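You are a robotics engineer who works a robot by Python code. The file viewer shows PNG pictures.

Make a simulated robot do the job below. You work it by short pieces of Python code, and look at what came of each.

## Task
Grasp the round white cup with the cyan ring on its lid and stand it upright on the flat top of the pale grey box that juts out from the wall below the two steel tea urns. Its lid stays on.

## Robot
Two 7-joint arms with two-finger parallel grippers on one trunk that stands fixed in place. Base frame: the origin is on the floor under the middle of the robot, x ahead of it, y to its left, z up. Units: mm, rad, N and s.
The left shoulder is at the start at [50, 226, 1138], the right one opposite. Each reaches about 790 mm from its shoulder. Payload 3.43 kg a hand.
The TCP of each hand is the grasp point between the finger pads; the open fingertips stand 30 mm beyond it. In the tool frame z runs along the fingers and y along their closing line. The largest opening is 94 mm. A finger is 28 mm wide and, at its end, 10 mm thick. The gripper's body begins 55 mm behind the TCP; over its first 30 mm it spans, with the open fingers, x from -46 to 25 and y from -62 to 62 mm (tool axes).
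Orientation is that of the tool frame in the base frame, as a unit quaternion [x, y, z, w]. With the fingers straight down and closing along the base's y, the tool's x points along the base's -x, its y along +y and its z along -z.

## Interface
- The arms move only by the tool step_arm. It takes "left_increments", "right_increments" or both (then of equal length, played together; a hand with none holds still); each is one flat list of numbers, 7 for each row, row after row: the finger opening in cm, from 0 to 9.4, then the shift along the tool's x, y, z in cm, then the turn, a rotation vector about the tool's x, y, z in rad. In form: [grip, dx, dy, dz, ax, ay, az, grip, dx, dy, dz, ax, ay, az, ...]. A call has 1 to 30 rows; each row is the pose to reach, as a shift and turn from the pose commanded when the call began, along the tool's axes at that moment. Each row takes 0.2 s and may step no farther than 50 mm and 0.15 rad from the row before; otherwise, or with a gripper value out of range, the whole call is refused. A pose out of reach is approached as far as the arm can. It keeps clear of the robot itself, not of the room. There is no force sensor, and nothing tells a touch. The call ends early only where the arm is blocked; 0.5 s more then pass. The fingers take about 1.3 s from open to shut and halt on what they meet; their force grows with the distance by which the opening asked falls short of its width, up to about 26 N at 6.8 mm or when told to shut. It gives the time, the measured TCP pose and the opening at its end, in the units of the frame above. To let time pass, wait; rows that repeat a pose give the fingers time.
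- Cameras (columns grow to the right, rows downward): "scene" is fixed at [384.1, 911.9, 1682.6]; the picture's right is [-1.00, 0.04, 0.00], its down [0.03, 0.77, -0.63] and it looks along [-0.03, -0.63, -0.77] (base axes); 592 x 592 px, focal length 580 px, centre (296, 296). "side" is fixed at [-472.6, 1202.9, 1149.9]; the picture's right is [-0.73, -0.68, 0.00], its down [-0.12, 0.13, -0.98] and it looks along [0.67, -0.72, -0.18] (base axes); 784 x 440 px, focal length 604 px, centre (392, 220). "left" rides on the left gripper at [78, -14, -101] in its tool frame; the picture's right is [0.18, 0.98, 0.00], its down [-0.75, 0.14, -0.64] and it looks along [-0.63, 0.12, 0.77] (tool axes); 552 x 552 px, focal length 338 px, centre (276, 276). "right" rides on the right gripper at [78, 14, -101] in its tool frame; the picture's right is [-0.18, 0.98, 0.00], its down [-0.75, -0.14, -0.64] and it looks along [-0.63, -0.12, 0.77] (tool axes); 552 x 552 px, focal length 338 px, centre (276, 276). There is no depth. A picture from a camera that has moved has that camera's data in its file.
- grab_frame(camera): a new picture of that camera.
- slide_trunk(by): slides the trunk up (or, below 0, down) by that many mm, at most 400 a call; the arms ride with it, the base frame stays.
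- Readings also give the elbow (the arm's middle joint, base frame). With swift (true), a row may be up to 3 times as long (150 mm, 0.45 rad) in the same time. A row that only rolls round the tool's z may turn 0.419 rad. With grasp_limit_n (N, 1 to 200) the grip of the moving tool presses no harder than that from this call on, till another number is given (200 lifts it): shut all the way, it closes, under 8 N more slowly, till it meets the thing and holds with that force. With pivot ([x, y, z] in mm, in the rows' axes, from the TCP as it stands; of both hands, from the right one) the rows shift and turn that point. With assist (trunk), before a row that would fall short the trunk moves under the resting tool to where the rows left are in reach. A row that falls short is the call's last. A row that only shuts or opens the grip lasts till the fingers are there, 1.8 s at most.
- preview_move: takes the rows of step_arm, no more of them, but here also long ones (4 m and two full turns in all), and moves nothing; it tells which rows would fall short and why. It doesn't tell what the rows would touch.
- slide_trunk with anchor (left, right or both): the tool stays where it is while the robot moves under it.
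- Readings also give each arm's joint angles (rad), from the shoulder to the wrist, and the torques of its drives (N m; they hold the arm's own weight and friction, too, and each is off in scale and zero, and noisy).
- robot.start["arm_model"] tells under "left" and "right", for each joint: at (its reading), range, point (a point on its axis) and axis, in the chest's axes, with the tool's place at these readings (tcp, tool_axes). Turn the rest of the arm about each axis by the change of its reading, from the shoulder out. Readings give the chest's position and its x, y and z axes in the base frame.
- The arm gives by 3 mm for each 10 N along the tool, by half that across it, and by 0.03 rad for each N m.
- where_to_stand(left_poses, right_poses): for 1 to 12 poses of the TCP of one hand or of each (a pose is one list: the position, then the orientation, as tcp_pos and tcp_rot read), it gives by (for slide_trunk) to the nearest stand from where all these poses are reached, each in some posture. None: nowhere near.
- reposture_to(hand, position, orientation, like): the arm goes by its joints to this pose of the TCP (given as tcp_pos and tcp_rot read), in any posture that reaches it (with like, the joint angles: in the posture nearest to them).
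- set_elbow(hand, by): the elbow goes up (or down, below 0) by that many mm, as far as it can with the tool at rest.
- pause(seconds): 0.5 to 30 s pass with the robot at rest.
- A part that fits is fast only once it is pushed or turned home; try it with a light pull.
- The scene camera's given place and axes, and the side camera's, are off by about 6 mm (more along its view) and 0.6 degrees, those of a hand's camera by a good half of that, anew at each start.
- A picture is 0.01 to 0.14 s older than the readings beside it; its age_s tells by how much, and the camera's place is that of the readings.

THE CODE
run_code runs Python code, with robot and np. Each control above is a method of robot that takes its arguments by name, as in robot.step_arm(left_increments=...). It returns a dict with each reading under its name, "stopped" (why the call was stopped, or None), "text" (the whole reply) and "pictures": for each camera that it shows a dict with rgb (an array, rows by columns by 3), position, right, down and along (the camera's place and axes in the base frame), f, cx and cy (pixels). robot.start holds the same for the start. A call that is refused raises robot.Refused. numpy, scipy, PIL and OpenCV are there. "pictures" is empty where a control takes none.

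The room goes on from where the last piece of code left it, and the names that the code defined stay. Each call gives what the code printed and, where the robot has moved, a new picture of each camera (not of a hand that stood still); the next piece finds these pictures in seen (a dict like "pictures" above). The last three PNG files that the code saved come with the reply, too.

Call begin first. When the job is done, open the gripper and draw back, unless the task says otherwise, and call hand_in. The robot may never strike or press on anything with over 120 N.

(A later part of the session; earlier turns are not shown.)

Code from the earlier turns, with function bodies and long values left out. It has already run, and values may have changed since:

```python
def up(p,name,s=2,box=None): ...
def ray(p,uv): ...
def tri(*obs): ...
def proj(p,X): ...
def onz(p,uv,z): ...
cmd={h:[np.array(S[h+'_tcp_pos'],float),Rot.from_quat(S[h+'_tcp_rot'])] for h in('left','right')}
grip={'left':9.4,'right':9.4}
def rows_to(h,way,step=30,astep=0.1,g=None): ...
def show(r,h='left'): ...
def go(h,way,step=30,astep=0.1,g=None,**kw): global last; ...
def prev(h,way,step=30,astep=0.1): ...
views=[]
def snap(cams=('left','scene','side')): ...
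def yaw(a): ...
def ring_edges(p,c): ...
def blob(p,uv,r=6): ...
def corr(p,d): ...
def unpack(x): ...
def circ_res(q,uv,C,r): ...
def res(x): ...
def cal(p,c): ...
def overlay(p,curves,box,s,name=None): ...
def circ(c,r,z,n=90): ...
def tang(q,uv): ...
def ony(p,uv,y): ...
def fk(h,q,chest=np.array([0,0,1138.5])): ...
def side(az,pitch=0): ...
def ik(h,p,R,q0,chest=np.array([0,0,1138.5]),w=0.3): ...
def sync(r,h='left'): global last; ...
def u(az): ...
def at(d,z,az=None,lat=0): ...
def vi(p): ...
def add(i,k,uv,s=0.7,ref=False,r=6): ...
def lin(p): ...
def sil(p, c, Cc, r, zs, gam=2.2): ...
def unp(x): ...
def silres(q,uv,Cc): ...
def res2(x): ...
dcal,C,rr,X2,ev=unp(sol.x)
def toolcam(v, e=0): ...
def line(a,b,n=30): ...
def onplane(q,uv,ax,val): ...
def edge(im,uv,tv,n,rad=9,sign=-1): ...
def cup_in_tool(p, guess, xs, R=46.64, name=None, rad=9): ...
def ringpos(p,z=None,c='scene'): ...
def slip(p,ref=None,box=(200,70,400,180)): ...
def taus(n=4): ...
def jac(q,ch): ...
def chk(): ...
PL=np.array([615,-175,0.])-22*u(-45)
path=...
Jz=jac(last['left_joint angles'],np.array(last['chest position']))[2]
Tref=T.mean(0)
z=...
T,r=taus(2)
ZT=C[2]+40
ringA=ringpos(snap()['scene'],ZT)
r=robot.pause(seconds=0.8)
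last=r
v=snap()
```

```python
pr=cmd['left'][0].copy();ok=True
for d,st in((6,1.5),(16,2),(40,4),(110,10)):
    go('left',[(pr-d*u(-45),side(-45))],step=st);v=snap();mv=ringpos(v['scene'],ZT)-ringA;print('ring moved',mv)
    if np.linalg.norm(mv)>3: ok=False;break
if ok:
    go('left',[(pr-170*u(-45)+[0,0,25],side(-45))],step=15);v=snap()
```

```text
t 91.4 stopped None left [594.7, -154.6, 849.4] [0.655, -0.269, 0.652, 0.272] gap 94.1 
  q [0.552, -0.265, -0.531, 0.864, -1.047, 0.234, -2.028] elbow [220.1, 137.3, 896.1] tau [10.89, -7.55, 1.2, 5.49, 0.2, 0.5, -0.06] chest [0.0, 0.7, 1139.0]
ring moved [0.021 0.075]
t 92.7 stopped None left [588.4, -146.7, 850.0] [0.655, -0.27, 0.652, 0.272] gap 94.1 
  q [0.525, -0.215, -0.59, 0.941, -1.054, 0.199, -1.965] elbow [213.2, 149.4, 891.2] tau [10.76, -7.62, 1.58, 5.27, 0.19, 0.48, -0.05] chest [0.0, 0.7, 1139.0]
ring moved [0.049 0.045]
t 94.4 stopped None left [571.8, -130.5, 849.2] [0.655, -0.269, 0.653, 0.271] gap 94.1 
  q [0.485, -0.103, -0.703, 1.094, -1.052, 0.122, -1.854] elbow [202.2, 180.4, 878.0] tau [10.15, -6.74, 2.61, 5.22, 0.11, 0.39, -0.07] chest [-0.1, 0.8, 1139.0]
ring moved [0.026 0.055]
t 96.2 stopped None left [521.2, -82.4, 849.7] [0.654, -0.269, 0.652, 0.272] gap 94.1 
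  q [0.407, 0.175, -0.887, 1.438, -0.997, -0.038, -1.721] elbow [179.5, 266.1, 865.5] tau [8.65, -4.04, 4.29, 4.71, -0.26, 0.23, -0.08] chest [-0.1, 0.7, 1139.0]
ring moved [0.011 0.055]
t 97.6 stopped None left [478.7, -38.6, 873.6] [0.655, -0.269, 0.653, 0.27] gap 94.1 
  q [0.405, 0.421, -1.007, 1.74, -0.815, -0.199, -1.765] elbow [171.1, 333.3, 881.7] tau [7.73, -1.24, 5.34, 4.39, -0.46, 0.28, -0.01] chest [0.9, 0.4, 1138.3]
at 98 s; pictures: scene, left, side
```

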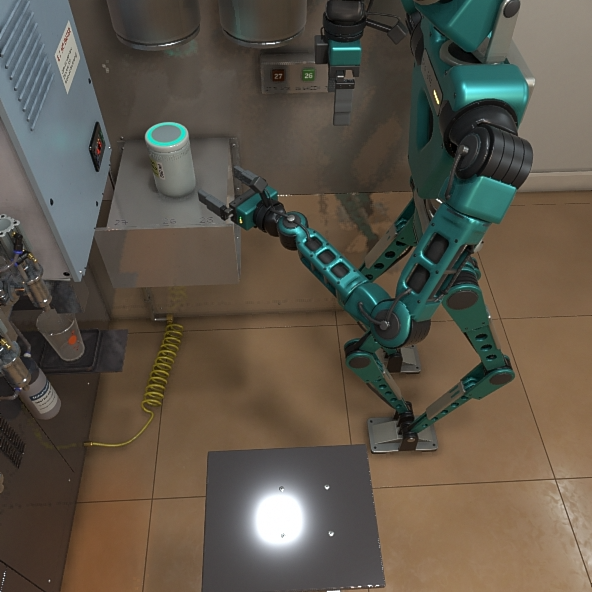

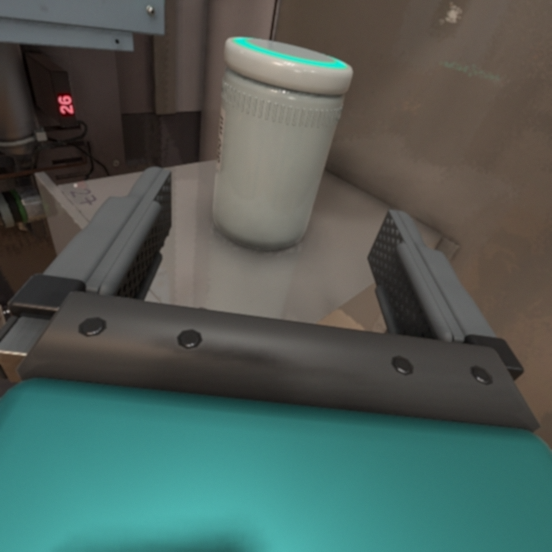

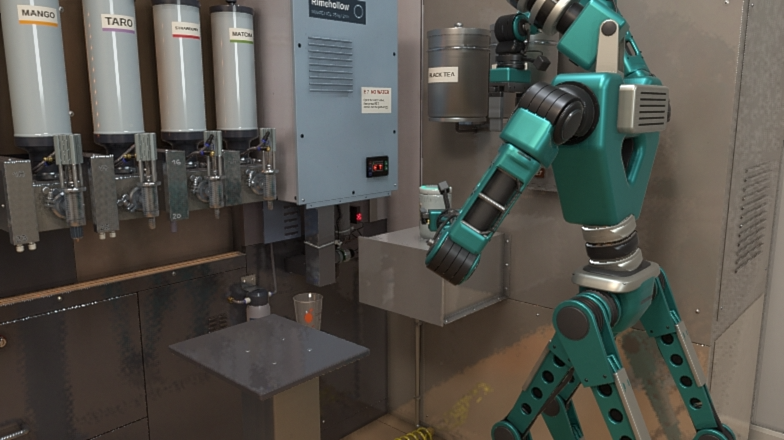

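```python
go('left',[((450,130,920),side(-35)),((450,300,980),side(-15))],step=25,astep=0.07)
r=robot.pause(seconds=3);last=r
v=snap();print('ring moved',ringpos(v['scene'],ZT)-ringA)
up(v['scene'],'a.png',5,(80,90,300,290));up(v['side'],'b.png',6,(340,150,530,330))
```

```text
t 101.3 stopped None left [450.2, 299.8, 979.2] [0.702, -0.093, 0.7, 0.09] gap 94.1 
  q [-0.426, 1.14, 0.009, 2.244, -0.805, -0.346, -1.339] elbow [15.7, 501.4, 1012.6] tau [4.37, 9.98, 6.36, 2.72, -0.53, -0.47, -0.05] chest [1.0, 0.4, 1138.3]
ring moved [0.026 0.055]
at 104 s; pictures: scene, left, side, a.png, b.png
```

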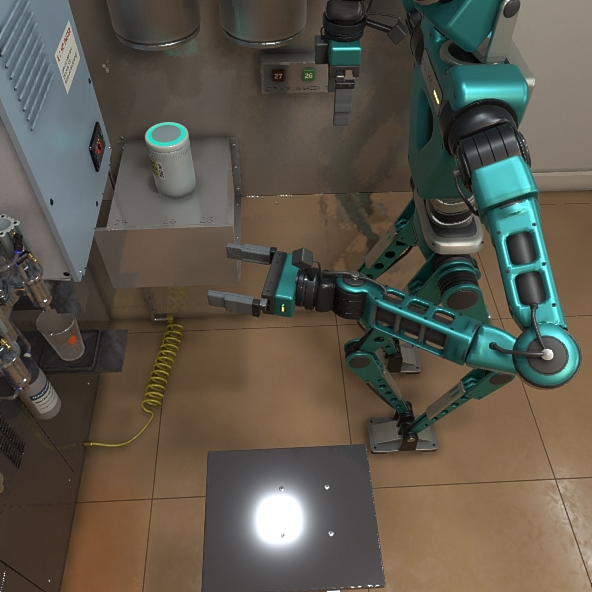

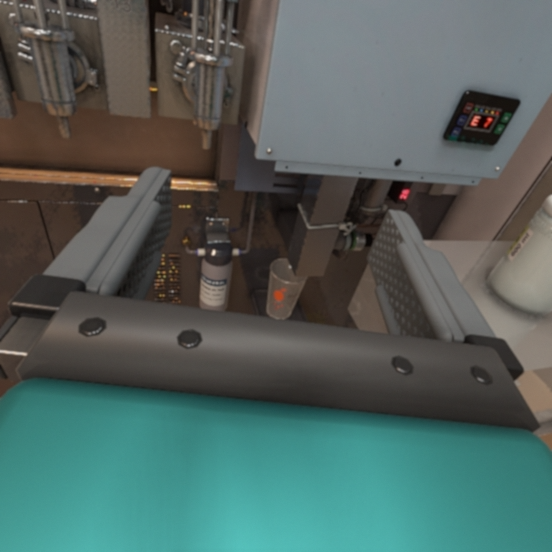

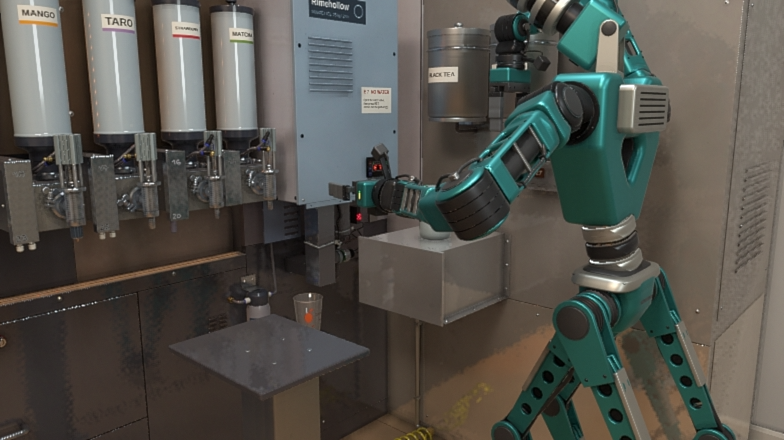

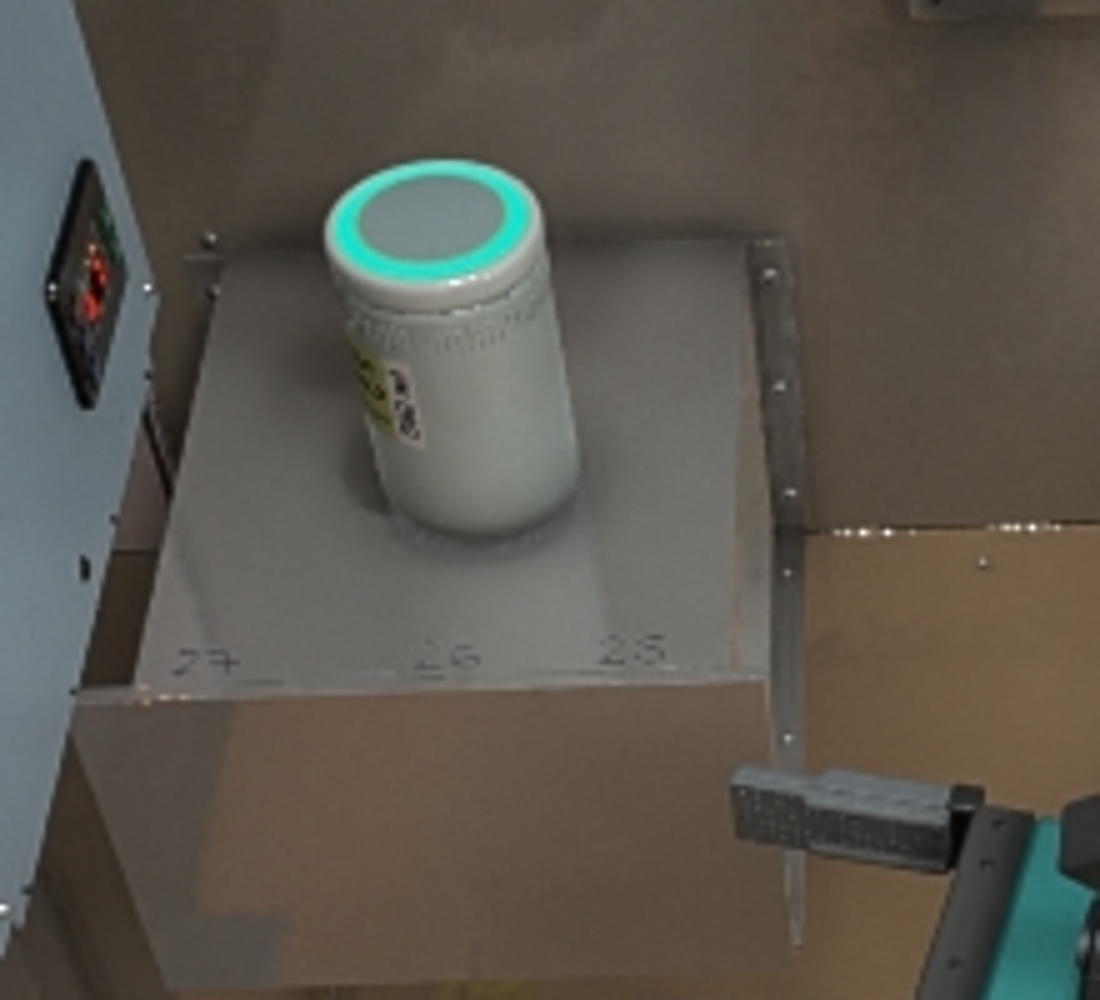

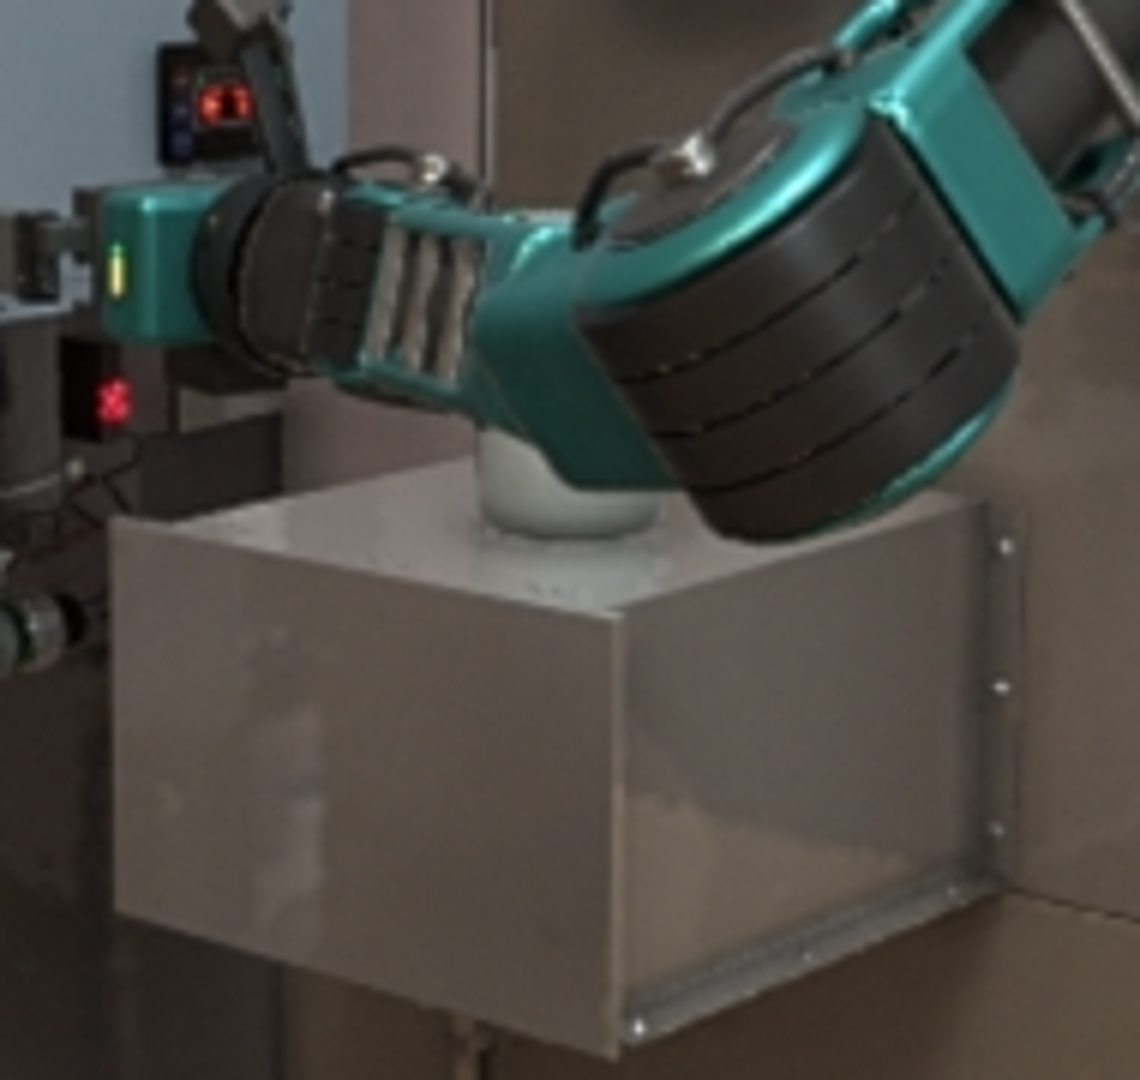

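Request:
hand_in()

```text
Handed in.
```

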